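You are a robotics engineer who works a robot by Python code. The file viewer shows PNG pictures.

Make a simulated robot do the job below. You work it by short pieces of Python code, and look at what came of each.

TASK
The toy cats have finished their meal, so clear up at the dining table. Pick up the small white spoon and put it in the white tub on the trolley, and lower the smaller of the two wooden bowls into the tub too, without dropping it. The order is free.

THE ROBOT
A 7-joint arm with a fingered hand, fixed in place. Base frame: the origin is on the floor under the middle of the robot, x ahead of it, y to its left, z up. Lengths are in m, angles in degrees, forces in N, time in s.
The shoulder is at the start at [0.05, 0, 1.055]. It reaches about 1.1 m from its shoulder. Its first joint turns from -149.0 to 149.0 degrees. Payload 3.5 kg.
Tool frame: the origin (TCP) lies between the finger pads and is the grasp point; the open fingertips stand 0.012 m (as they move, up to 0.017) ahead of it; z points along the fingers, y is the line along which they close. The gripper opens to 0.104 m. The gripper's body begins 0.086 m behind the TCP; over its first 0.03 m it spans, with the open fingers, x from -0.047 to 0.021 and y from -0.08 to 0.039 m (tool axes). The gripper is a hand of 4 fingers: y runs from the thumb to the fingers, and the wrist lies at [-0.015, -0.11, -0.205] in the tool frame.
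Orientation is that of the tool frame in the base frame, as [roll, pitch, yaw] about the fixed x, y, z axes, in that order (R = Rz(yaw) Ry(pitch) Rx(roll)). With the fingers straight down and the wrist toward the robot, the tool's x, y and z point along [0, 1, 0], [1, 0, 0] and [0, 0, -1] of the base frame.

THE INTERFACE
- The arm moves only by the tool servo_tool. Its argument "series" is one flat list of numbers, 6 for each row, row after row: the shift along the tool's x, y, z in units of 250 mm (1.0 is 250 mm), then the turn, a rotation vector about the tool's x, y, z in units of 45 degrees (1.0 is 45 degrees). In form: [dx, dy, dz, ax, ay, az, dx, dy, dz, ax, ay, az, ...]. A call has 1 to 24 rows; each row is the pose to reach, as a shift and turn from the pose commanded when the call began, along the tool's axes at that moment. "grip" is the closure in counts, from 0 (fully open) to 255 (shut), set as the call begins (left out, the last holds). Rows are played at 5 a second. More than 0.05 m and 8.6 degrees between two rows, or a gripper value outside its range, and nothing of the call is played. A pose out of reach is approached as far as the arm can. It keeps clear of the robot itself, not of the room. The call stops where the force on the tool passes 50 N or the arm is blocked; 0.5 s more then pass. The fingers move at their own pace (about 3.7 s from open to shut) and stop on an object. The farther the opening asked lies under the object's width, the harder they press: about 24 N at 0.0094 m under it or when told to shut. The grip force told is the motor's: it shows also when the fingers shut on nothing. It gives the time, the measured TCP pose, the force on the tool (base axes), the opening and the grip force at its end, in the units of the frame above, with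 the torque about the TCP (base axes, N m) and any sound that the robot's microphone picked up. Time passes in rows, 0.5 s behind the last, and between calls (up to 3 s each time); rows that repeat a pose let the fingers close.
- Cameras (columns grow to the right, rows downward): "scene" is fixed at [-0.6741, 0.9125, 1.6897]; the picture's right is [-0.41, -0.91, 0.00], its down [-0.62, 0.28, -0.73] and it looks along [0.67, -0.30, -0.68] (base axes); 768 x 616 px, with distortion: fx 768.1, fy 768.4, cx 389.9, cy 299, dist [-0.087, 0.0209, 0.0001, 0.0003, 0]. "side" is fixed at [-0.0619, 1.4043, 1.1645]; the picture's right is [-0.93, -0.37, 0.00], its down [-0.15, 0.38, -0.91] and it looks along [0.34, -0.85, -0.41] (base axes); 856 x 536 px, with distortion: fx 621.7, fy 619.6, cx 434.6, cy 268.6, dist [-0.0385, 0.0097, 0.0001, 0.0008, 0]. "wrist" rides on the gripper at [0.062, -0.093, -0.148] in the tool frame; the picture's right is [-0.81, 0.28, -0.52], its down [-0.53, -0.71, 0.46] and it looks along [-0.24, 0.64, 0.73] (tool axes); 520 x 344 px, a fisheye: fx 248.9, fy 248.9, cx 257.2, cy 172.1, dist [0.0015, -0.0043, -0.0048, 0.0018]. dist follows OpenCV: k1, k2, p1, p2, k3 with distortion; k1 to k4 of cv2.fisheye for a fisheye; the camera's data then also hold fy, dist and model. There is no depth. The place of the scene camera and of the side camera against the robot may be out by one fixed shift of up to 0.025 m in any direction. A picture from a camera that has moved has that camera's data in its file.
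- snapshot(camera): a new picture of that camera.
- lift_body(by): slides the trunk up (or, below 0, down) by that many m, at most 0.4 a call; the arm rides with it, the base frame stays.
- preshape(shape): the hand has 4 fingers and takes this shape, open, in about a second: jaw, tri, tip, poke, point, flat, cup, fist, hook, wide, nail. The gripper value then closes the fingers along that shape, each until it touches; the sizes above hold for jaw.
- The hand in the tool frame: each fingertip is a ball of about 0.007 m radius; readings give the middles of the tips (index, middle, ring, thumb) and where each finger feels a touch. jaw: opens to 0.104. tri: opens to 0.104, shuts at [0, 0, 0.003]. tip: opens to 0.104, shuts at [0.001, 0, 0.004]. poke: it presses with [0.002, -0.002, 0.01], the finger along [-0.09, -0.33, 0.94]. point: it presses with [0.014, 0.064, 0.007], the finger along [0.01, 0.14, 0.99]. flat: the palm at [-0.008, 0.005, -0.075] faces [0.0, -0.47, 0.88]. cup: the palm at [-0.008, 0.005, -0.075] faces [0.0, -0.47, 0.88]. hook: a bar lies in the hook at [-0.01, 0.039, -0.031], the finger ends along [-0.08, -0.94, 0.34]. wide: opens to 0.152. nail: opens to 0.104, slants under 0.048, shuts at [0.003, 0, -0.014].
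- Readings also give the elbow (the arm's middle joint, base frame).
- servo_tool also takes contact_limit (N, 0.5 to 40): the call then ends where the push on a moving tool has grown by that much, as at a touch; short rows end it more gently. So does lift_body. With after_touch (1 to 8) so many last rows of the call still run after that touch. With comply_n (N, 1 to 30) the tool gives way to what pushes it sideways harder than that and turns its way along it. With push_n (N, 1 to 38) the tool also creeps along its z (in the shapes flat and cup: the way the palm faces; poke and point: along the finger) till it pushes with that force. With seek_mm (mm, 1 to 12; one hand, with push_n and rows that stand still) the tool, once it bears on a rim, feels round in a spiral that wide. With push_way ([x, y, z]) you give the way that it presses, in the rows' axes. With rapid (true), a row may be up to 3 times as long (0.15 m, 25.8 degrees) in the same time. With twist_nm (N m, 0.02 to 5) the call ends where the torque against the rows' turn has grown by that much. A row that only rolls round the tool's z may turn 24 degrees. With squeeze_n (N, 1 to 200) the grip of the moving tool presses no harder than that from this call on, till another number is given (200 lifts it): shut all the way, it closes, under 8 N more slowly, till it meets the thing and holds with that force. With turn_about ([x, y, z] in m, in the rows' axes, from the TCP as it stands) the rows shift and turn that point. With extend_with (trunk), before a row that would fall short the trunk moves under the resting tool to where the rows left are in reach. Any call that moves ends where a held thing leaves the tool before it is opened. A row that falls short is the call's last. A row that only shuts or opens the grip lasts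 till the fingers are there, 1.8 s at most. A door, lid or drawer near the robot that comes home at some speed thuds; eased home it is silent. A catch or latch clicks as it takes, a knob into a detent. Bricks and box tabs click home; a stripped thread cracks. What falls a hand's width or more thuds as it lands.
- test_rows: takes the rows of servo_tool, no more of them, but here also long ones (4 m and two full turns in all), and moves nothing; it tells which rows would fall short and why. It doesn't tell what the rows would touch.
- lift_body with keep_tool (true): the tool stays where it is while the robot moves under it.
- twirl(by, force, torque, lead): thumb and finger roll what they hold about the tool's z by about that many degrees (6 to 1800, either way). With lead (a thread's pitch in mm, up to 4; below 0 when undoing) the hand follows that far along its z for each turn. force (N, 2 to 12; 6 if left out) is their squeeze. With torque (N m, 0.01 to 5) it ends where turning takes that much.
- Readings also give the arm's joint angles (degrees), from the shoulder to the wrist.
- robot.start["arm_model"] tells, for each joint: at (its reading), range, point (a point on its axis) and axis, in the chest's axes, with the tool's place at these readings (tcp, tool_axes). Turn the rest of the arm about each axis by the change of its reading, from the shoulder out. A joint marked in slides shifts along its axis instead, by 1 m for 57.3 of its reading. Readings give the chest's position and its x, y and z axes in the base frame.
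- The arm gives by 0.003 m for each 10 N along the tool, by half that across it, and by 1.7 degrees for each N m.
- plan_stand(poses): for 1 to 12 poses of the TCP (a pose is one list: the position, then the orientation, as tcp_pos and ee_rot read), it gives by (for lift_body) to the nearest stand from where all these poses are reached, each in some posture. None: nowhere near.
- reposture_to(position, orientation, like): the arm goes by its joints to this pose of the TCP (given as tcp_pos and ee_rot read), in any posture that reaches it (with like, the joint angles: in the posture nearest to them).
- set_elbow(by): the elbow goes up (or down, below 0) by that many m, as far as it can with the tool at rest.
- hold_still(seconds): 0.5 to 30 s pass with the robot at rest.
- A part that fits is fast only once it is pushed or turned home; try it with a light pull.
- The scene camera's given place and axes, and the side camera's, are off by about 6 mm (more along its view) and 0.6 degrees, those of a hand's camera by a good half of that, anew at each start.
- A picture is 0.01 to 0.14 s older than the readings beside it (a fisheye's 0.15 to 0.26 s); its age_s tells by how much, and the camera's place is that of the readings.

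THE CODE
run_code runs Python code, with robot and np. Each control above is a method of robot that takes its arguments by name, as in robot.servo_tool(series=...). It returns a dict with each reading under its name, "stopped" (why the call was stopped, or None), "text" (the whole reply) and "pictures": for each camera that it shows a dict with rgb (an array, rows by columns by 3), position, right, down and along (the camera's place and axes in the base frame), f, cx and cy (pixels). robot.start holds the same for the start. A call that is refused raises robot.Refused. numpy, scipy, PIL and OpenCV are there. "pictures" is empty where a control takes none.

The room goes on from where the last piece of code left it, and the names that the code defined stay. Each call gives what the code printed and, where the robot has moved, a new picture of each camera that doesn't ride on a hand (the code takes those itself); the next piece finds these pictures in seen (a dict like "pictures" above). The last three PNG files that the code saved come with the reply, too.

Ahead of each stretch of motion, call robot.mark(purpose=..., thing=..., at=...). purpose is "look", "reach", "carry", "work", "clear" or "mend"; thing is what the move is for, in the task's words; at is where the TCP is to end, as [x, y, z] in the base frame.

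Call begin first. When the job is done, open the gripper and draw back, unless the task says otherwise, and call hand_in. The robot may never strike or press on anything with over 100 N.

Request:
begin()

```text
The code runs in /workdir/runs/start0.
time: 0.0
tcp_pos: [0.1744, 0.5394, 1.0068]
ee_rot: [179.9, 0.1, 90.1]
contact_force: [0.3, 0.5, 1.0]
ft_torque: [-0.01, -0.01, 0.02]
finger_gap: 0.1037
gripper_force: 0.1
shape: jaw
fingertips: [[0.0064, 0.0573, 0.0031], [-0.0109, 0.0585, 0.0038], [-0.0288, 0.0594, 0.0006], [0.0005, -0.0592, 0.002]]
joint angles: [-88.3, 106.8, 3.4, 5.0, -38.0, -102.3, 78.4]
elbow: [0.0622, 0.4279, 1.188]
trunk travel left (down, up): [-0.54, 0.17]
chest position: [-0.0013, 0.0011, 1.0538]
chest axes: [[1.0, 0.0004, 0.001], [-0.0004, 1.0, -0.0012], [-0.001, 0.0012, 1.0]]
at 0 s; pictures: scene, side
```

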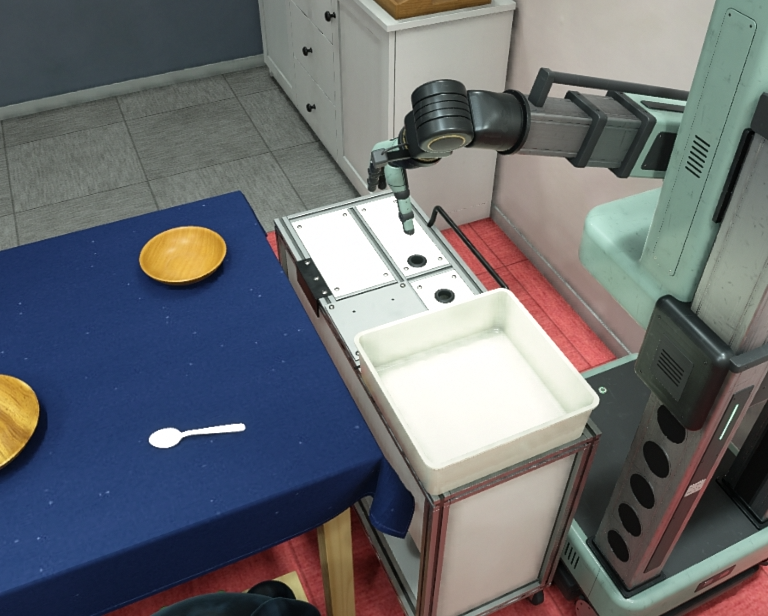

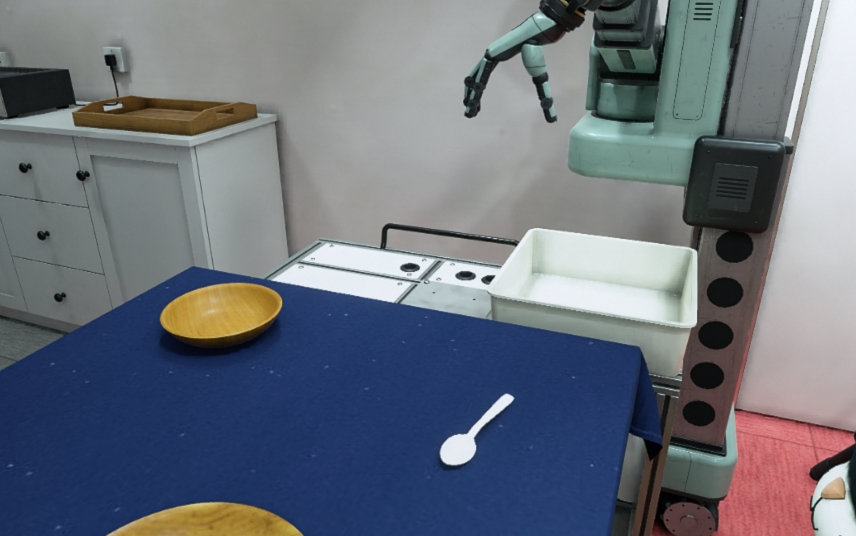

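```python
import cv2, pickle
from PIL import Image
print({k:v for k,v in robot.start.items() if k not in ('pictures','text')})
P={}
for c in ['scene','side','wrist']:
    r=robot.snapshot(camera=c)
    P[c]=r['pictures'][c]
    print(c,{k:v for k,v in P[c].items() if k!='rgb'})
    im=Image.fromarray(P[c]['rgb']); im=im.resize((im.width*2,im.height*2),Image.LANCZOS); im.save(c+'.png')
```

```text
{'stopped': None, 'time': 0.0, 'tcp_pos': [0.1744, 0.5394, 1.0068], 'ee_rot': [179.9, 0.1, 90.1], 'contact_force': [0.3, 0.5, 1.0], 'ft_torque': [-0.01, -0.01, 0.02], 'finger_gap': 0.1037, 'gripper_force': 0.1, 'shape': 'jaw', 'fingertips': [[0.0064, 0.0573, 0.0031], [-0.0109, 0.0585, 0.0038], [-0.0288, 0.0594, 0.0006], [0.0005, -0.0592, 0.002]], 'joint angles': [-88.3, 106.8, 3.4, 5.0, -38.0, -102.3, 78.4], 'elbow': [0.0622, 0.4279, 1.188], 'trunk travel left (down, up)': [-0.54, 0.17], 'chest position': [-0.0013, 0.0011, 1.0538], 'chest axes': [[1.0, 0.0004, 0.001], [-0.0004, 1.0, -0.0012], [-0.001, 0.0012, 1.0]], 'arm_model': {'at': [-88.27, 106.79, 3.38, 5.02, -38.0, -102.31, 78.35], 'range': [[-147.0, 147.0], [38.0, 138.0], [0.0, 14.0], [0.0, 14.0], [-164.0, 164.0], [-115.0, 115.0], [-172.0, 172.0]], 'point': [[0.051, -0.0011, -0.1294], [0.0511, -0.0013, 0.0006], [0.061, 0.3229, 0.0989], [0.0641, 0.4259, 0.1301], [0.0641, 0.4259, 0.1301], [0.0671, 0.5216, 0.1591], [0.1061, 0.5217, 0.1072]], 'axis': [[-0.001, 0.0012, -1.0], [0.9995, -0.0302, -0.0011], [0.0292, 0.9566, 0.29], [0.0292, 0.9566, 0.29], [0.0292, 0.9566, 0.29], [0.7829, -0.2023, 0.5883], [0.6009, 0.0012, -0.7993]], 'slides': [False, False, True, True, False, False, False], 'tcp': [0.1773, 0.5369, -0.0462], 'tool_axes': [[-0.0004, 1.0, 0.0012], [1.0, 0.0004, -0.0011], [-0.0011, 0.0012, -1.0]]}}
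scene {'position': array([-0.6741,  0.9125,  1.6897]), 'right': array([-0.4103, -0.9119,  0.    ]), 'down': array([-0.6191,  0.2785, -0.7343]), 'along': array([ 0.6696, -0.3013, -0.6789]), 'f': 768.1, 'cx': 389.9, 'cy': 299.0, 'fy': 768.4, 'dist': array([-0.087 ,  0.0209,  0.0001,  0.0003,  0.    ]), 'model': 'radial', 'age_s': 0.022}
side {'position': array([-0.0619,  1.4043,  1.1645]), 'right': array([-0.93  , -0.3676,  0.    ]), 'down': array([-0.1493,  0.3779, -0.9137]), 'along': array([ 0.3359, -0.8498, -0.4063]), 'f': 621.7, 'cx': 434.6, 'cy': 268.6, 'fy': 619.6, 'dist': array([-0.0385,  0.0097,  0.0001,  0.0008,  0.    ]), 'model': 'radial', 'age_s': 0.019}
wrist {'position': array([0.0804, 0.6006, 1.1523]), 'right': array([ 0.2725, -0.8099,  0.5195]), 'down': array([-0.712 , -0.5329, -0.4572]), 'along': array([ 0.6472, -0.2453, -0.7219]), 'f': 248.9, 'cx': 257.2, 'cy': 172.1, 'fy': 248.9, 'dist': array([ 0.0015, -0.0043, -0.0048,  0.0018]), 'model': 'fisheye', 'age_s': 0.234}
at 0 s; pictures: scene.png, side.png, wrist.png
```

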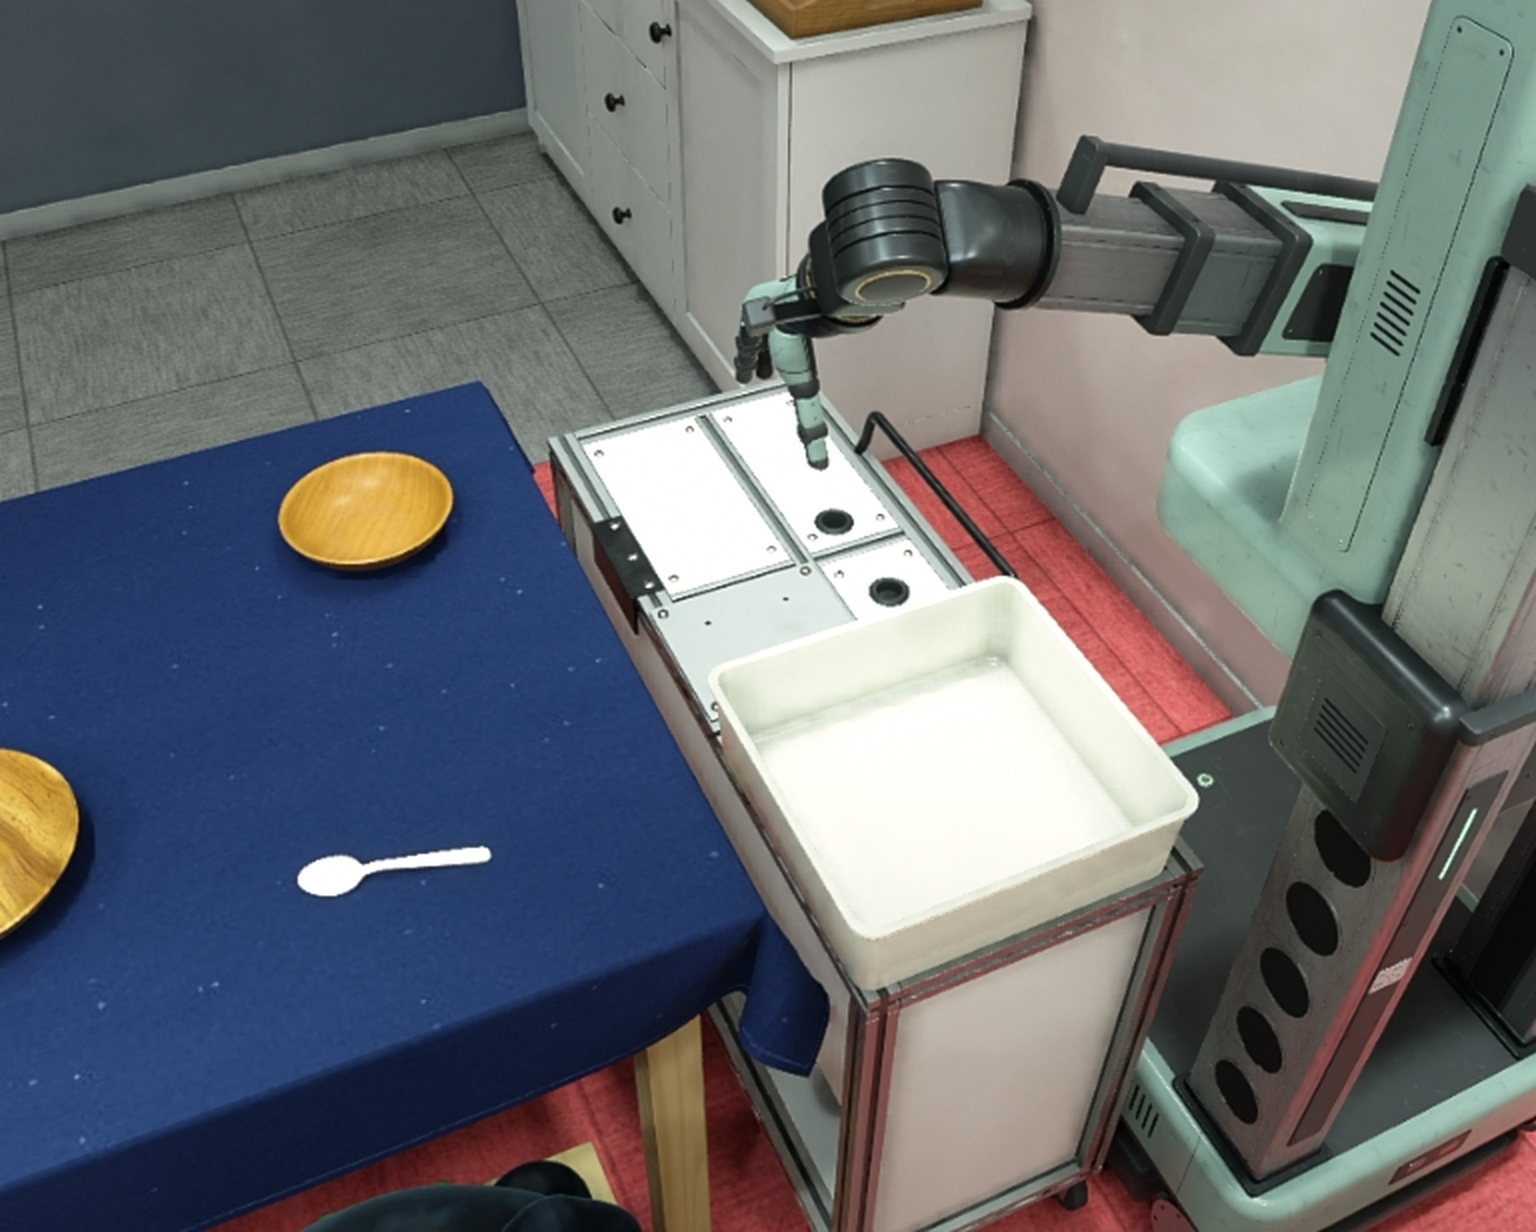

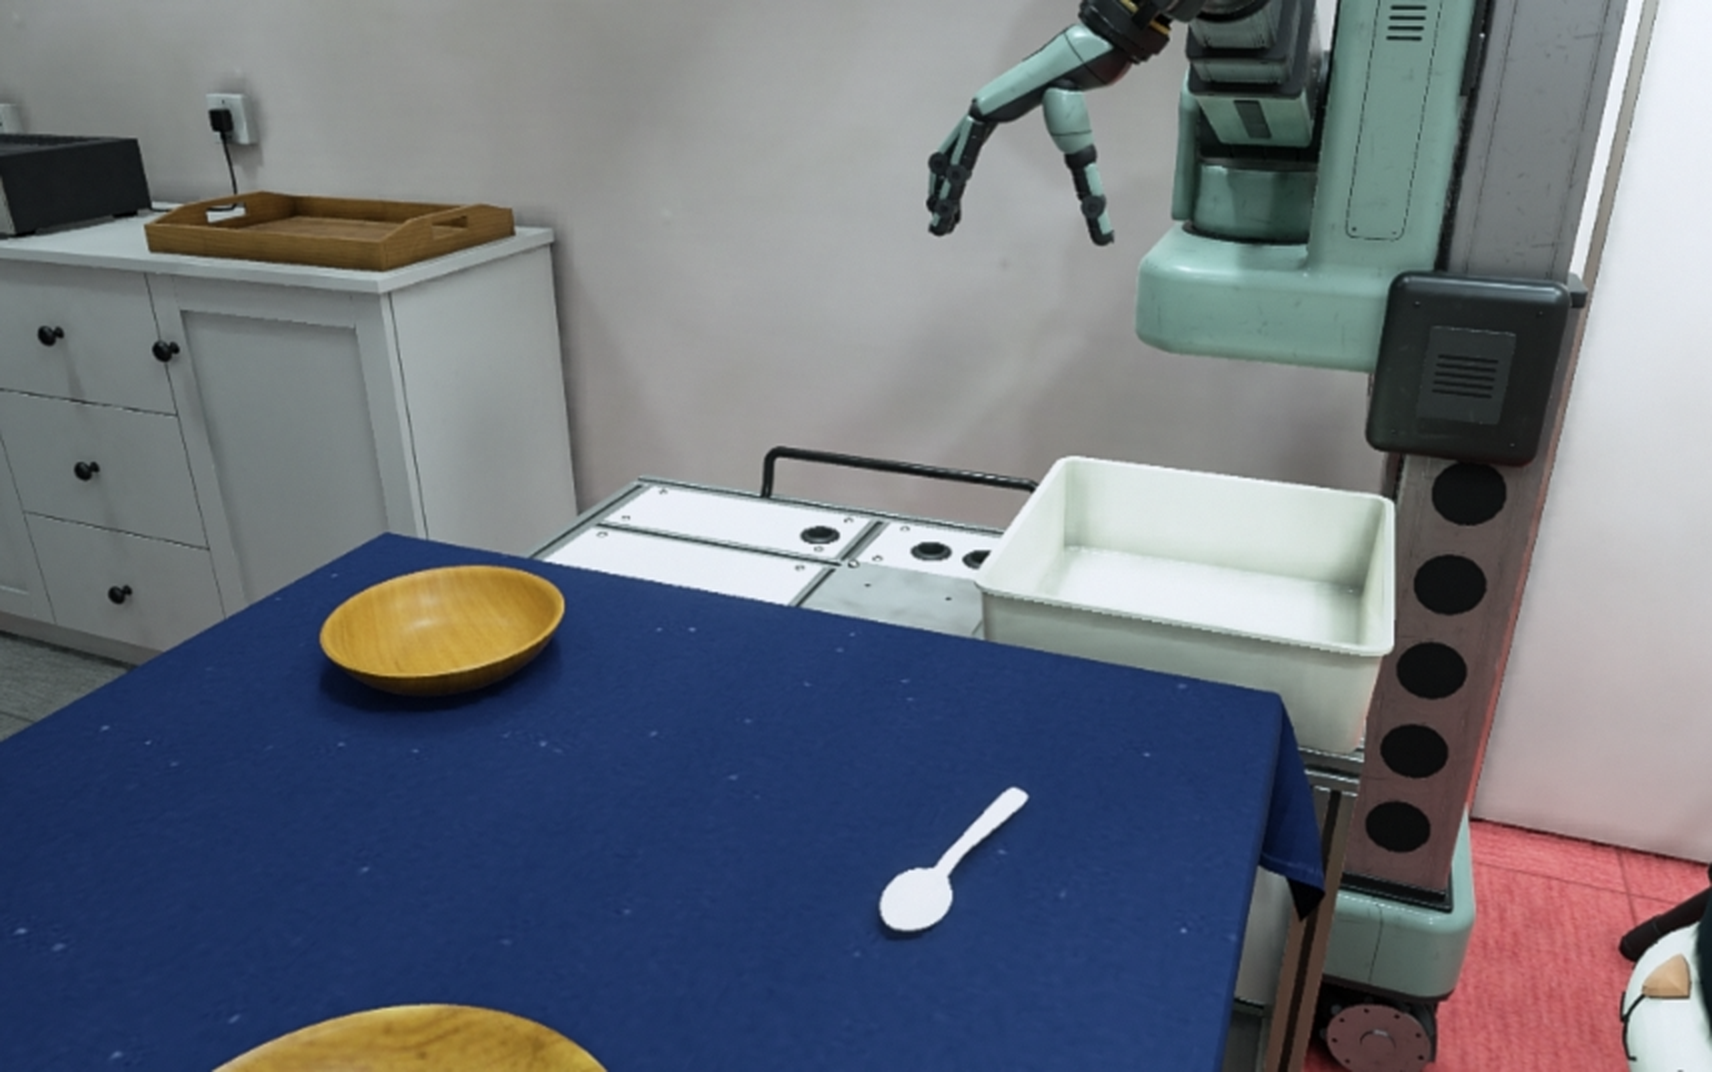

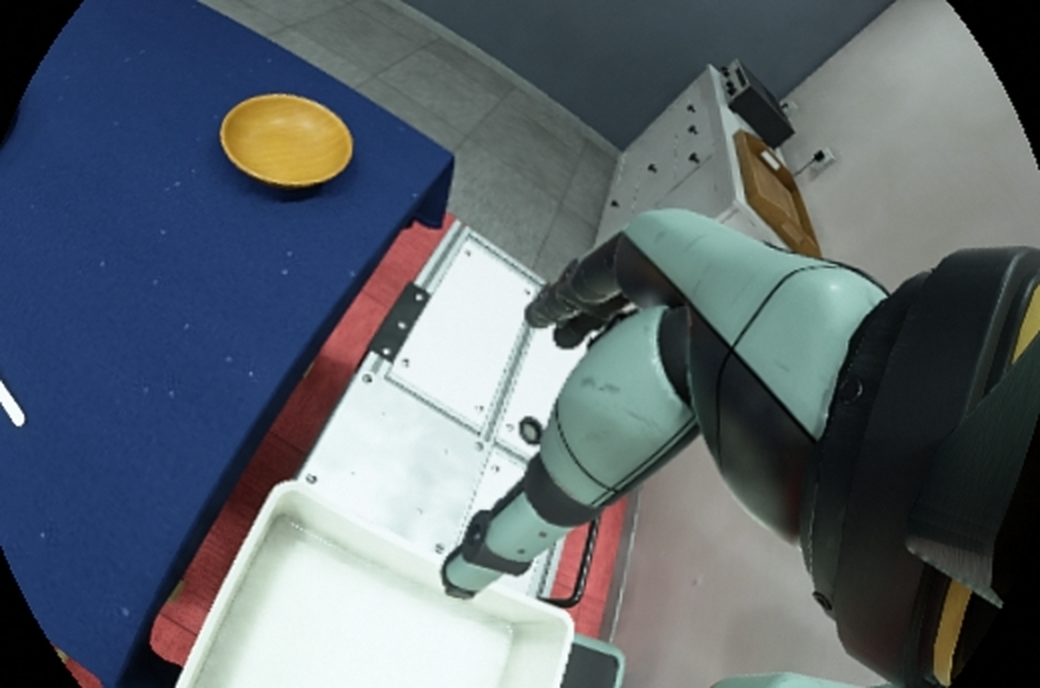

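```python
from scipy.spatial.transform import Rotation as Ro
from scipy.optimize import least_squares
np.set_printoptions(precision=4,suppress=True)
def KM(c): return np.array([[c['f'],0,c['cx']],[0,c['fy'],c['cy']],[0,0,1.]])
def CR(c): return np.array([c['right'],c['down'],c['along']]).T
def ray(c,uv):
    p=np.array(uv,float).reshape(1,1,2)
    if c['model']=='fisheye': n=cv2.fisheye.undistortPoints(p,KM(c),np.array(c['dist'],float))
    else: n=cv2.undistortPoints(p,KM(c),np.array(c['dist'],float))
    d=CR(c)@np.array([*n.ravel(),1]); return np.array(c['position']),d/np.linalg.norm(d)
def proj(c,X):
    X=np.atleast_2d(np.array(X,float)); Y=(X-c['position'])@CR(c)
    if c['model']=='fisheye': u,_=cv2.fisheye.projectPoints(Y.reshape(-1,1,3),np.zeros(3),np.zeros(3),KM(c),np.array(c['dist'],float))
    else: u,_=cv2.projectPoints(Y.reshape(-1,1,3),np.zeros(3),np.zeros(3),KM(c),np.array(c['dist'],float))
    return u.reshape(-1,2)
def tri(obs):
    A=np.zeros((3,3));b=np.zeros(3);rs=[]
    for c,uv in obs:
        o,d=ray(c,uv);M=np.eye(3)-np.outer(d,d);A+=M;b+=M@o;rs.append((o,M))
    X=np.linalg.solve(A,b);return X,np.array([np.linalg.norm(M@(X-o)) for o,M in rs])
def onz(c,uv,z):
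    o,d=ray(c,uv);return o+d*(z-o[2])/d[2]
S,D,W=P['scene'],P['side'],P['wrist']
h=lambda u,v:((u-.5)/2,(v-.5)/2)
pts={'tablecornerfar':[(S,h(481,381)),(D,h(387,532)),(W,h(454,155))],
'tablecornernear':[(S,h(768,908)),(D,h(1280,693))],
'spoon end':[(S,h(491,854)),(D,h(1019,790)),(W,h(22,424))],
'spoon tip':[(S,h(297,879)),(D,h(897,930))],
'spoon neck':[(S,h(366,868)),(D,h(942,870))],
'bowl c':[(S,h(366,509)),(D,h(443,620)),(W,h(287,139))],
'tub +x+y':[(S,h(711,672)),(D,h(977,582)),(W,h(283,483))],
'tub +x-y':[(S,h(1012,577)),(D,h(1064,458)),(W,h(570,615))],
'tub -x-y':[(S,h(1197,805)),(D,h(1392,498))],
'tub -x+y':[(S,h(862,938)),(D,h(1388,654))],
'tubfloor +x-y':[(S,h(997,662)),(D,h(1068,548)),(W,h(510,630))],
'thumb':[(S,h(818,460)),(D,h(1102,236)),(W,h(458,585))],
'index':[(S,h(744,375)),(D,h(940,226)),(W,h(538,316))],
'hole':[(S,h(833,521)),(D,h(820,535)),(W,h(531,430))],
'screw':[(S,h(805,570)),(D,h(853,564)),(W,h(479,446))],
'speck':[(S,h(714,855)),(D,h(1182,687)),(W,h(125,611))],
'speck2':[(S,h(600,885)),(D,h(1146,755)),(W,h(42,535))],
}
for k,o in pts.items():
    print(k,*tri(o), tri(o[:2])[0] if len(o)>2 else '')
R0=Ro.from_euler('xyz',robot.start['ee_rot'],degrees=True).as_matrix()
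print(np.array(robot.start['fingertips'])@R0.T+robot.start['tcp_pos'])
def crop(c,box,s,name):
    im=Image.fromarray(c['rgb']).crop(box); im.resize((im.width*s,im.height*s),Image.BICUBIC).save(name)
crop(S,(130,400,260,470),10,'a.png');crop(D,(420,380,540,480),10,'b.png');crop(D,(145,270,300,365),8,'c.png')
```

```text
tablecornerfar [0.6902 0.6488 0.7428] [0.0098 0.0089 0.0021] [0.6949 0.6453 0.7403]
tablecornernear [-0.0504  0.6419  0.7386] [0.0054 0.0054] 
spoon end [0.0843 0.8184 0.7424] [0.0033 0.0079 0.0067] [0.0805 0.8172 0.7426]
spoon tip [0.1042 0.9612 0.7534] [0.0082 0.0082] 
spoon neck [0.0974 0.9099 0.7512] [0.0064 0.0064] 
bowl c [0.4914 0.8122 0.7734] [0.0076 0.007  0.0006] [0.492  0.8119 0.7733]
tub +x+y [0.1755 0.599  0.7624] [0.0072 0.0072 0.006 ] [0.176  0.5932 0.759 ]
tub +x-y [0.1813 0.3047 0.7551] [0.0095 0.007  0.0115] [0.1796 0.2968 0.7555]
tub -x-y [-0.1144  0.3038  0.7606] [0.0052 0.0052] 
tub -x+y [-0.1147  0.5961  0.7573] [0.0053 0.0053] 
tubfloor +x-y [0.1652 0.3184 0.669 ] [0.0073 0.0038 0.0075] [0.1655 0.3115 0.6677]
thumb [0.1119 0.5346 1.01  ] [0.0082 0.0046 0.0069] [0.113  0.5272 1.0093]
index [0.2275 0.5418 1.012 ] [0.0084 0.0054 0.0058] [0.2307 0.5342 1.0104]
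hole [0.4054 0.3714 0.6709] [0.0093 0.0084 0.006 ] [0.4078 0.3643 0.6677]
screw [0.3457 0.4305 0.675 ] [0.0082 0.0083 0.0055] [0.3471 0.4246 0.672 ]
speck [0.0156 0.6627 0.7391] [0.0054 0.0085 0.0087] [0.0114 0.6598 0.7397]
speck2 [0.0238 0.7515 0.7393] [0.0044 0.0088 0.0076] [0.0195 0.75   0.7402]
[[0.2317 0.5459 1.0038]
 [0.2329 0.5286 1.0031]
 [0.2339 0.5107 1.0064]
 [0.1152 0.5398 1.0047]]
at 0 s; pictures: a.png, b.png, c.png
```

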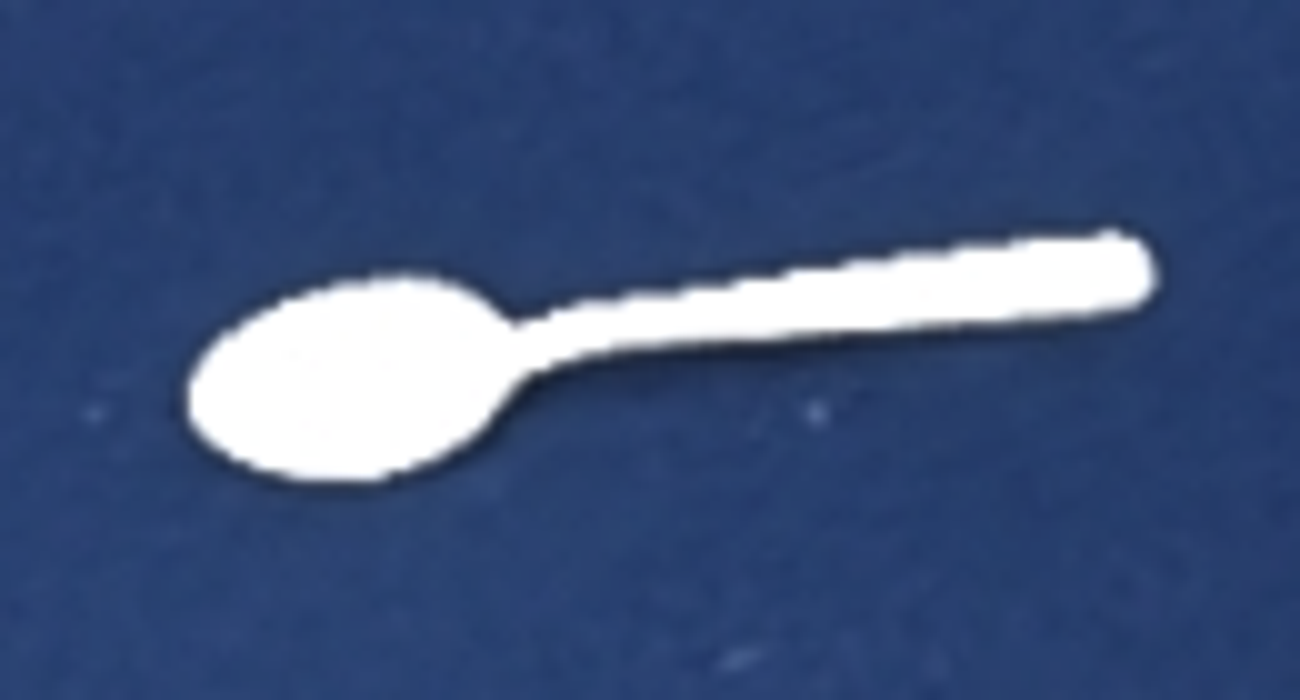

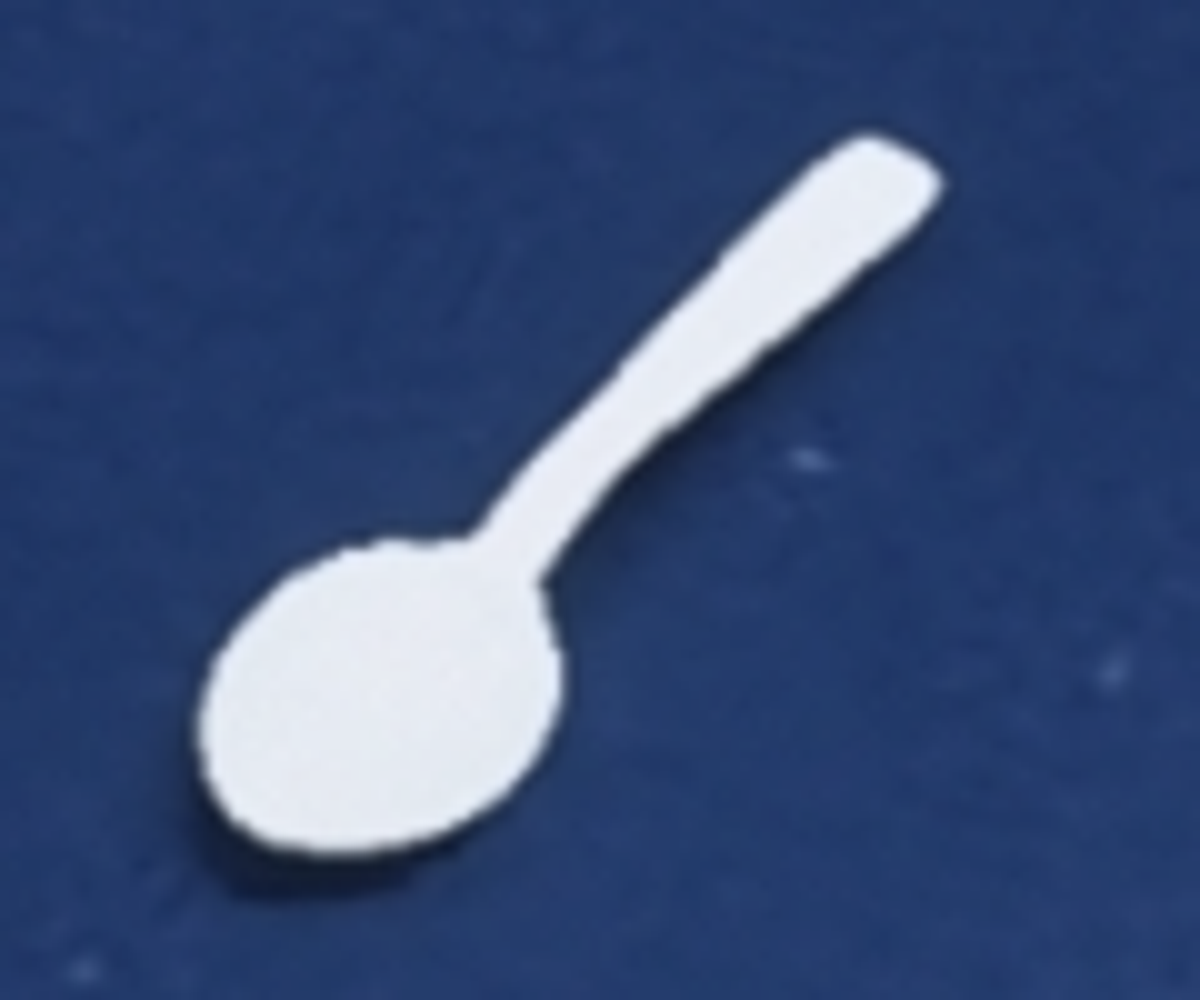

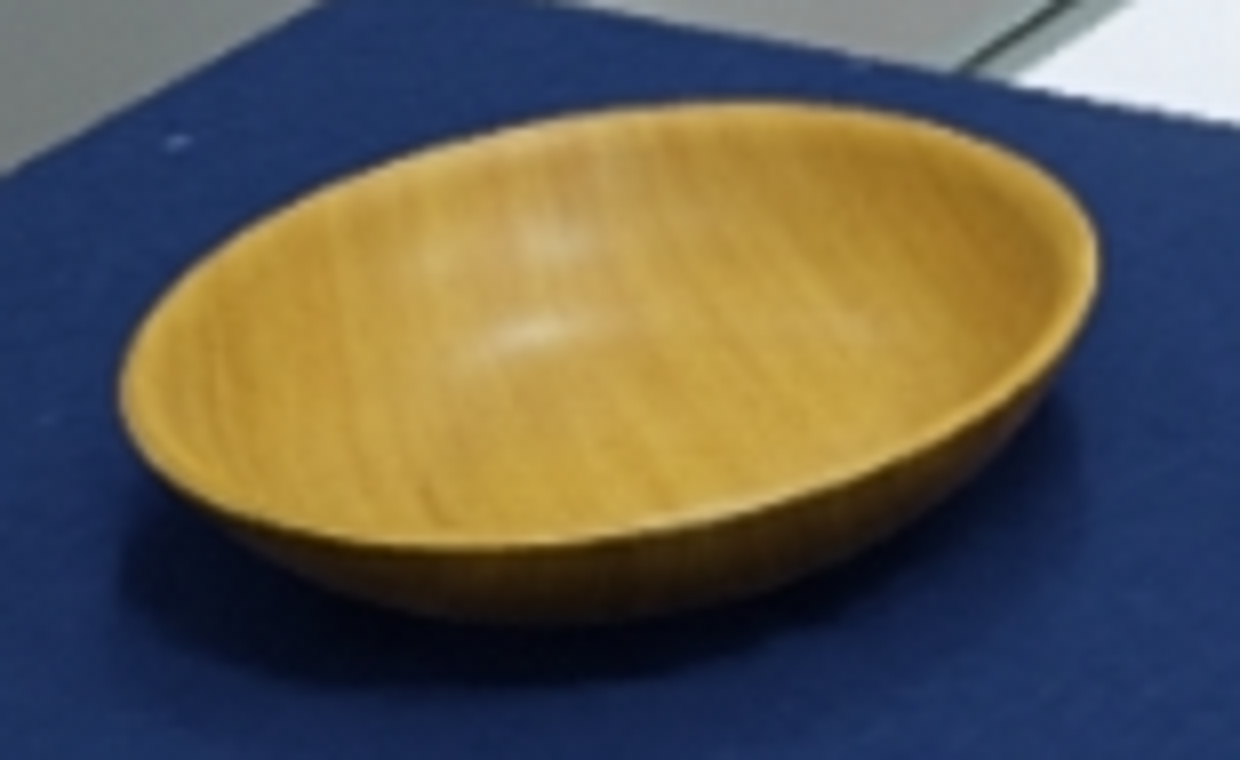

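```python
from scipy import ndimage as ni
def avg(cam,n=6):
    L=[robot.snapshot(camera=cam)['pictures'][cam] for _ in range(n)]
    c=dict(L[-1]); c['rgb']=np.mean([l['rgb'] for l in L],0).round().astype(np.uint8); return c
S,D,W=avg('scene'),avg('side'),avg('wrist')
def specks(c,thr=7):
    a=c['rgb'].astype(float); g=a.mean(2)
    m=ni.median_filter(a,size=(7,7,1)); blue=(m[...,2]>m[...,0]+35)&(m[...,0]<70)
    blue=ni.binary_erosion(blue,iterations=3)
    d=ni.gaussian_filter(g-ni.median_filter(g,7),.6)
    mx=(d==ni.maximum_filter(d,5))&(d>thr)&blue
    out=[]
    for v,u in zip(*np.nonzero(mx)):
        w=np.clip(d[v-2:v+3,u-2:u+3]-.3*d[v,u],0,None); cy,cx=ni.center_of_mass(w); out.append((u-2+cx,v-2+cy,d[v,u]))
    return np.array(out)
import matplotlib; matplotlib.use('Agg'); import matplotlib.pyplot as plt
plt.figure(figsize=(12,10))
SP={}
for n,c,col in [('S',S,'r'),('D',D,'g'),('W',W,'b')]:
    s=specks(c,5);X=np.array([onz(c,p[:2],.74) for p in s]);SP[n]=(s,X);plt.scatter(X[:,0],X[:,1],s=s[:,2]*2,c=col)
plt.axis('equal');plt.grid();plt.savefig('a.png')
crop(W,(200,120,320,310),6,'b.png');crop(D,(450,0,600,135),8,'c.png')
```

```text
Traceback (most recent call last):
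  File "code3", line 17, in <module>
    import matplotlib; matplotlib.use('Agg'); import matplotlib.pyplot as plt
    ^^^^^^^^^^^^^^^^^
ModuleNotFoundError: No module named 'matplotlib'
at 0 s; pictures: none, as the robot has not moved
```

```python
SP={};im=np.full((900,1200,3),255,np.uint8)
for n,c,col in [('S',S,(255,0,0)),('D',D,(0,160,0)),('W',W,(0,0,255))]:
    s=specks(c,5);X=np.array([onz(c,p[:2],.74) for p in s]);SP[n]=(s,X)
    for p,x in zip(s,X): cv2.circle(im,(int((x[0]+.1)*1300),int(900-(x[1]-.6)*1300)),int(np.sqrt(p[2])),col,-1)
Image.fromarray(im).save('a.png')
crop(W,(200,120,320,310),6,'b.png');crop(D,(450,0,600,135),8,'c.png')
```

```text
at 0 s; pictures: a.png, b.png, c.png
```

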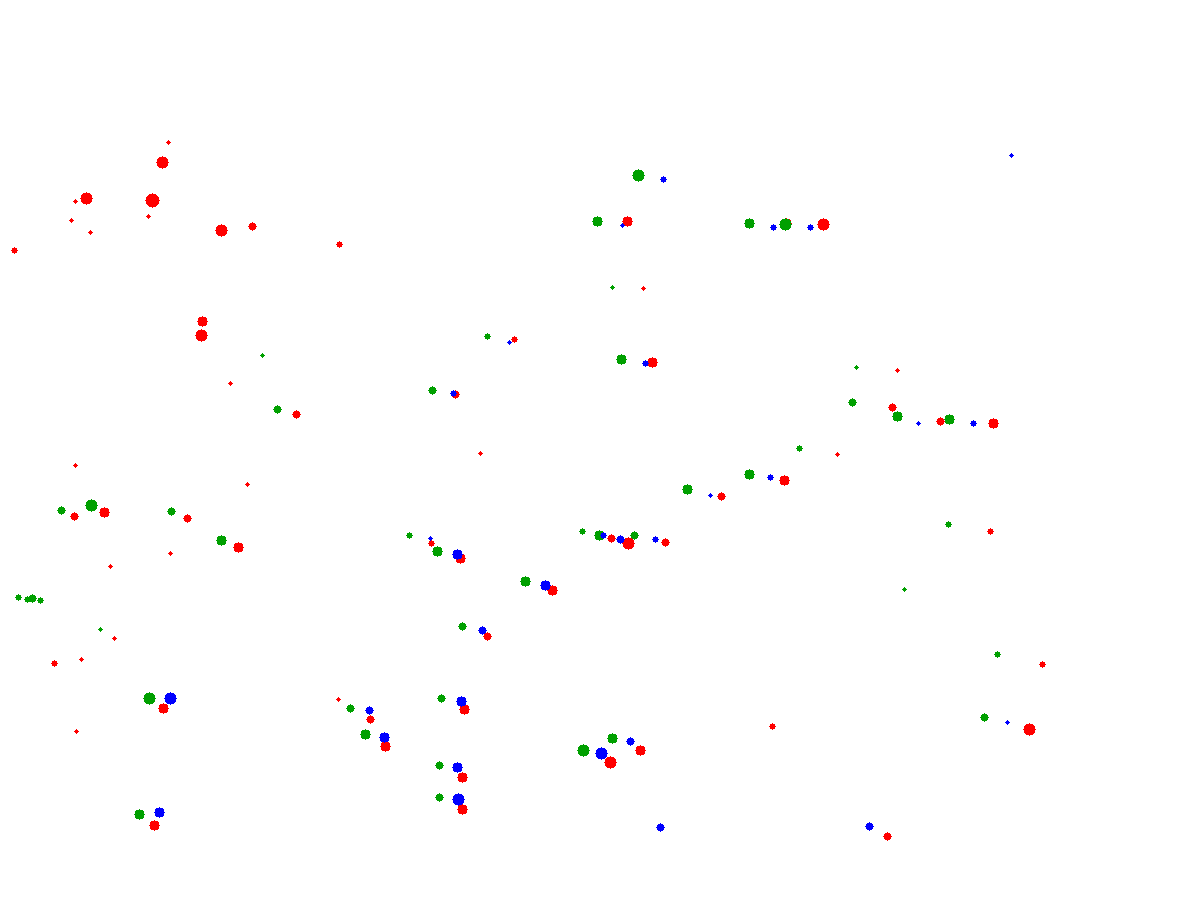

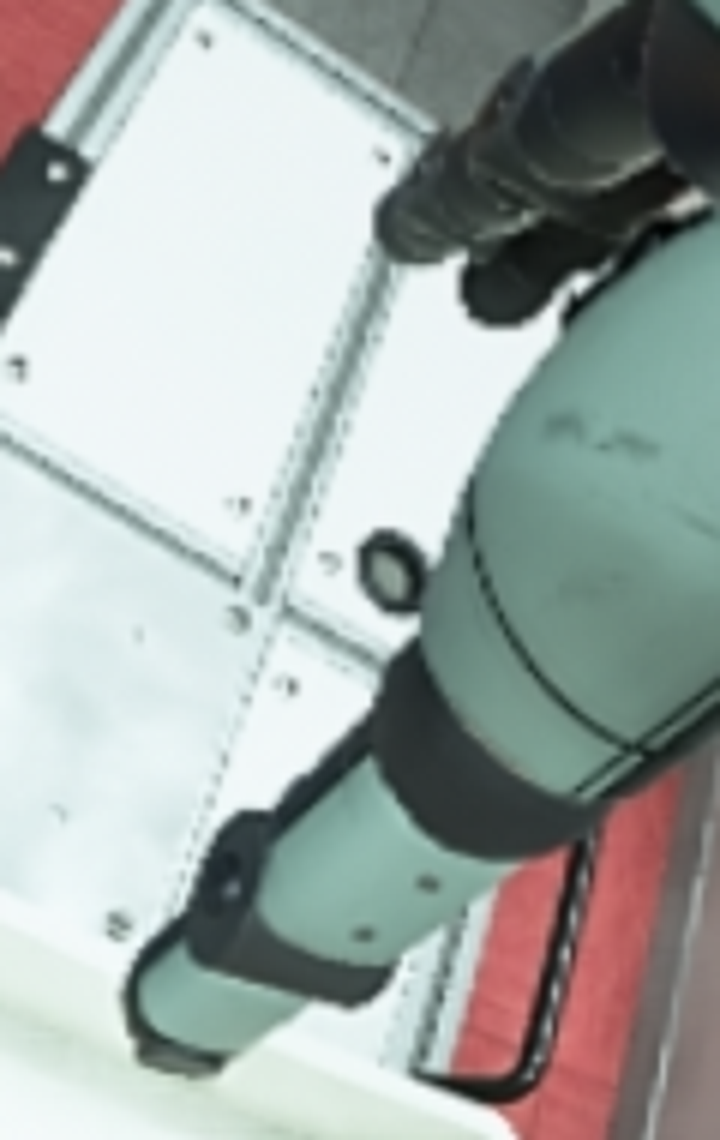

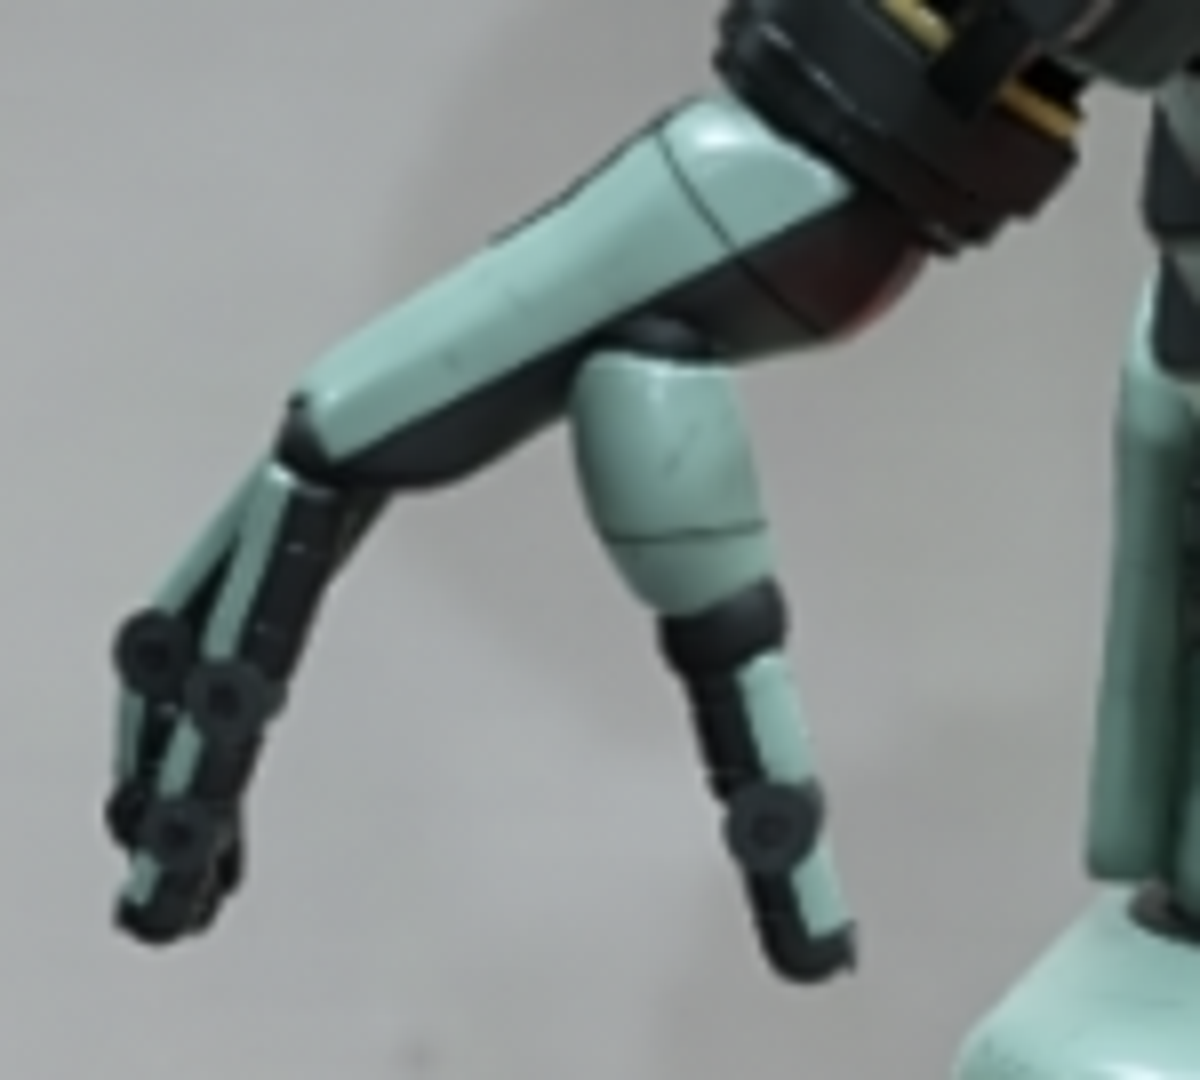

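```python
def match(XA,XB,init):
    # map A->B affine, iterative
    A=np.c_[XA[:,:2],np.ones(len(XA))]; Y=XA[:,:2]+init(XA)
    for th in (.007,.004,.0025,.002):
        d=np.linalg.norm(Y[:,None]-XB[None,:,:2],axis=2); j=d.argmin(1); ok=d.min(1)<th
        M=np.linalg.lstsq(A[ok],XB[j[ok],:2],rcond=None)[0]; Y=A@M
    return {i:j[i] for i in np.nonzero(ok)[0]}
mS=match(SP['D'][1],SP['S'][1],lambda X:np.c_[.011+.035*X[:,0],-.009+.02*(X[:,1]-.66)])
mW=match(SP['D'][1],SP['W'][1],lambda X:np.c_[.016+0*X[:,0],-.002+0*X[:,0]])
print(len(mS),len(mW))
tracks=[]
for i in range(len(SP['D'][0])):
    t={'D':SP['D'][0][i,:2]}
    if i in mS:t['S']=SP['S'][0][mS[i],:2]
    if i in mW:t['W']=SP['W'][0][mW[i],:2]
    if len(t)>1:tracks.append(t)
def adj(c,p):
    c=dict(c);R=Ro.from_rotvec(p[3:6]).as_matrix();c['position']=c['position']+p[:3]
    for k in('right','down','along'):c[k]=R@c[k]
    return c
tips0=np.array(robot.start['fingertips'])@R0.T+robot.start['tcp_pos']
cz=lambda u,v,b,s:(b[0]+(u+.5)/s-.5,b[1]+(v+.5)/s-.5)
known=[('D',cz(805,942,(450,0),8),tips0[3]),('D',cz(158,903,(450,0),8),tips0[0]),
('W',cz(420,220,(200,120),6),tips0[0]),('W',cz(502,287,(200,120),6),tips0[1]),('W',cz(185,1005,(200,120),6),tips0[3]),
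('S',h(818,459),tips0[3]),('S',h(744,375),tips0[0])]
base={'S':S,'D':D,'W':W}
for n,uv,X in known: print(n,np.array(uv),proj(base[n],X))
free=[{ {id(P['scene']):'S',id(P['side']):'D',id(P['wrist']):'W'}[id(c)]:uv for c,uv in pts[k]} for k in ['hole','screw','tablecornerfar']]
free+= [{'S':h(658,32),'D':h(162,351),'W':h(694,158)},{'S':h(612,101),'D':h(84,471),'W':h(652,168)},{'S':h(620,215),'D':h(117,595),'W':h(614,204)}]
def res(p):
    C={'S':adj(S,p[:6]),'D':adj(D,p[6:12]),'W':adj(W,p[12:18])};z=p[18];sh=p[19:22];r=[]
    for t in tracks:
        X=np.mean([onz(C[n],uv,z) for n,uv in t.items()],0)
        for n,uv in t.items(): r+=list((proj(C[n],X)[0]-uv)/.4)
    for t in free:
        X,_=tri([(C[n],uv) for n,uv in t.items()])
        for n,uv in t.items(): r+=list((proj(C[n],X)[0]-uv)/1.)
    for n,uv,X in known: r+=list((proj(C[n],X)[0]-uv)/(2 if n=='W' else 1))
    r+=list((p[:3]-sh)/.006)+list((p[6:9]-sh)/.006)+list(sh/.012)+list(p[12:15]/.003)
    r+=list(p[3:6]/.008)+list(p[9:12]/.008)+list(p[15:18]/.005)
    return np.array(r)
p0=np.zeros(22);p0[18]=.74
sol=least_squares(res,p0,loss='soft_l1',x_scale=.01);pp=sol.x;print(pp[:18].reshape(3,6),pp[18:],np.sqrt(np.mean(sol.fun**2)))
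print(np.sqrt(np.diag(np.linalg.inv(sol.jac.T@sol.jac))))
S2,D2,W2=adj(S,pp[:6]),adj(D,pp[6:12]),adj(W,pp[12:18])
mp={id(P['scene']):S2,id(P['side']):D2,id(P['wrist']):W2}
for k,o in pts.items(): print(k,*tri([(mp[id(c)],uv) for c,uv in o]))
```

```text
39 25
D [550.1875 117.3125] [[545.0831 119.6881]]
D [469.3125 112.4375] [[464.1415 115.4322]]
W [269.5833 156.25  ] [[266.7338 159.964 ]]
W [283.25   167.4167] [[281.9788 169.8609]]
W [230.4167 287.0833] [[228.7207 291.2736]]
S [408.75 229.25] [[401.0224 236.8785]]
S [371.75 187.25] [[365.6942 195.7324]]
[[ 0.0134  0.0142 -0.0061 -0.0035  0.012  -0.0035]
 [ 0.0089  0.0088 -0.0023  0.0006 -0.0001 -0.003 ]
 [-0.0039  0.0005  0.0009 -0.0022  0.0063  0.0052]] [ 0.7327  0.01    0.0102 -0.0037] 0.3505479161787832
[0.0066 0.005  0.0053 0.0017 0.0021 0.0044 0.0045 0.0065 0.0019 0.0014
 0.0014 0.0046 0.0014 0.0011 0.0015 0.0016 0.002  0.0045 0.0025 0.0064
 0.0069 0.0051]
tablecornerfar [0.693  0.6543 0.7321] [0.0003 0.0001 0.0002]
tablecornernear [-0.0474  0.6497  0.7314] [0.0005 0.0005]
spoon end [0.0834 0.8249 0.7351] [0.0009 0.0013 0.0007]
spoon tip [0.109  0.9675 0.7435] [0.0023 0.0023]
spoon neck [0.1018 0.9165 0.7419] [0.0005 0.0005]
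bowl c [0.4934 0.8192 0.7637] [0.0005 0.0019 0.0016]
tub +x+y [0.1765 0.6033 0.7529] [0.0014 0.0014 0.0016]
tub +x-y [0.1818 0.308  0.7483] [0.0023 0.0014 0.0033]
tub -x-y [-0.1121  0.3127  0.7543] [0.0007 0.0007]
tub -x+y [-0.1117  0.6044  0.7507] [0.0008 0.0008]
tubfloor +x-y [0.1654 0.3209 0.661 ] [0.0017 0.0033 0.0017]
thumb [0.1132 0.5394 1.0037] [0.0006 0.0022 0.0027]
index [0.2319 0.5457 1.0036] [0.     0.0005 0.0006]
hole [0.4086 0.3729 0.6595] [0.0006 0.0006 0.0007]
screw [0.3486 0.4323 0.6635] [0.0002 0.0003 0.0001]
speck [0.0147 0.6677 0.7322] [0.0003 0.0002 0.0005]
speck2 [0.0227 0.7573 0.7324] [0.0003 0.0002 0.0004]
at 0 s; pictures: none, as the robot has not moved
```

```python
def contour(c,seed,kind='wood',s=4):
    a=cv2.resize(c['rgb'],None,fx=s,fy=s,interpolation=cv2.INTER_CUBIC).astype(int)
    m=(a[...,0]>110)&(a[...,0]>a[...,2]+5) if kind=='wood' else (a[...,0]>(170 if c['f']>700 else 140))
    m=ni.binary_fill_holes(m);l,_=ni.label(m);m=(l==l[int(seed[1]*s),int(seed[0]*s)])
    ct=max(cv2.findContours(m.astype(np.uint8),cv2.RETR_EXTERNAL,cv2.CHAIN_APPROX_NONE)[0],key=len)[:,0]
    ct=(ct+.5)/s-.5;H,Wd=c['rgb'].shape[:2]
    return ct[(ct[:,0]>1)&(ct[:,1]>1)&(ct[:,0]<Wd-2)&(ct[:,1]<H-2)]
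def fitcirc(obs,x0):
    rays=[ray(c,uv) for c,ct in obs for uv in ct[::8]];O=np.array([r[0] for r in rays]);Dd=np.array([r[1] for r in rays])
    def f(p):
        X=O+Dd*((p[2]-O[:,2])/Dd[:,2])[:,None];return np.linalg.norm(X[:,:2]-p[:2],axis=1)-p[3]
    s=least_squares(f,x0,loss='cauchy',f_scale=.0007);return s.x,np.median(abs(s.fun))
print(fitcirc([(S2,contour(S2,(183,255))),(D2,contour(D2,(221,310))),(W2,contour(W2,(143,70)))],[.493,.819,.767,.08]))
print(fitcirc([(S2,contour(S2,(10,415))),(D2,contour(D2,(210,525)))],[.2,1.2,.767,.1]))
im=np.full((1000,600,3),255,np.uint8)
for c,sd,col in[(S2,(165,438),(255,0,0)),(D2,(458,450),(0,150,0))]:
    X=np.array([onz(c,uv,.741) for uv in contour(c,sd,'w')])
    for x in X: cv2.circle(im,(int((x[0]-.05)*5000),int(1000-(x[1]-.8)*5000)),1,col,-1)
    for y in np.arange(.83,.97,.01):
        q=X[abs(X[:,1]-y)<.001]
        if len(q):print(round(y,3),round((q[:,0].min()+q[:,0].max())/2,4),round(np.ptp(q[:,0]),4))
Image.fromarray(im).save('a.png')
crop(S,(125,215,240,300),10,'b.png');crop(W,(100,35,190,110),12,'c.png')
```

```text
(array([0.4919, 0.8195, 0.7687, 0.0811]), np.float64(0.0005345443663104452))
(array([0.2197, 1.212 , 0.7743, 0.1036]), np.float64(0.000169286555364849))
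0.83 0.0807 0.0144
0.84 0.0834 0.0153
0.85 0.0863 0.0152
0.86 0.0894 0.0137
0.87 0.0917 0.0126
0.88 0.0947 0.0112
0.89 0.0977 0.0105
0.9 0.1003 0.01
0.91 0.1025 0.0092
0.92 0.1043 0.0154
0.93 0.1056 0.0326
0.94 0.1066 0.0375
0.95 0.1082 0.0353
0.96 0.1096 0.0267
0.84 0.084 0.0146
0.85 0.0863 0.015
0.86 0.0889 0.0136
0.87 0.0917 0.0125
0.88 0.0944 0.0117
0.89 0.097 0.0096
0.9 0.0997 0.0089
0.91 0.1012 0.0089
0.92 0.1065 0.0189
0.93 0.1069 0.0309
0.94 0.1067 0.0343
0.95 0.1067 0.0326
0.96 0.1071 0.0236
at 0 s; pictures: a.png, b.png, c.png
```

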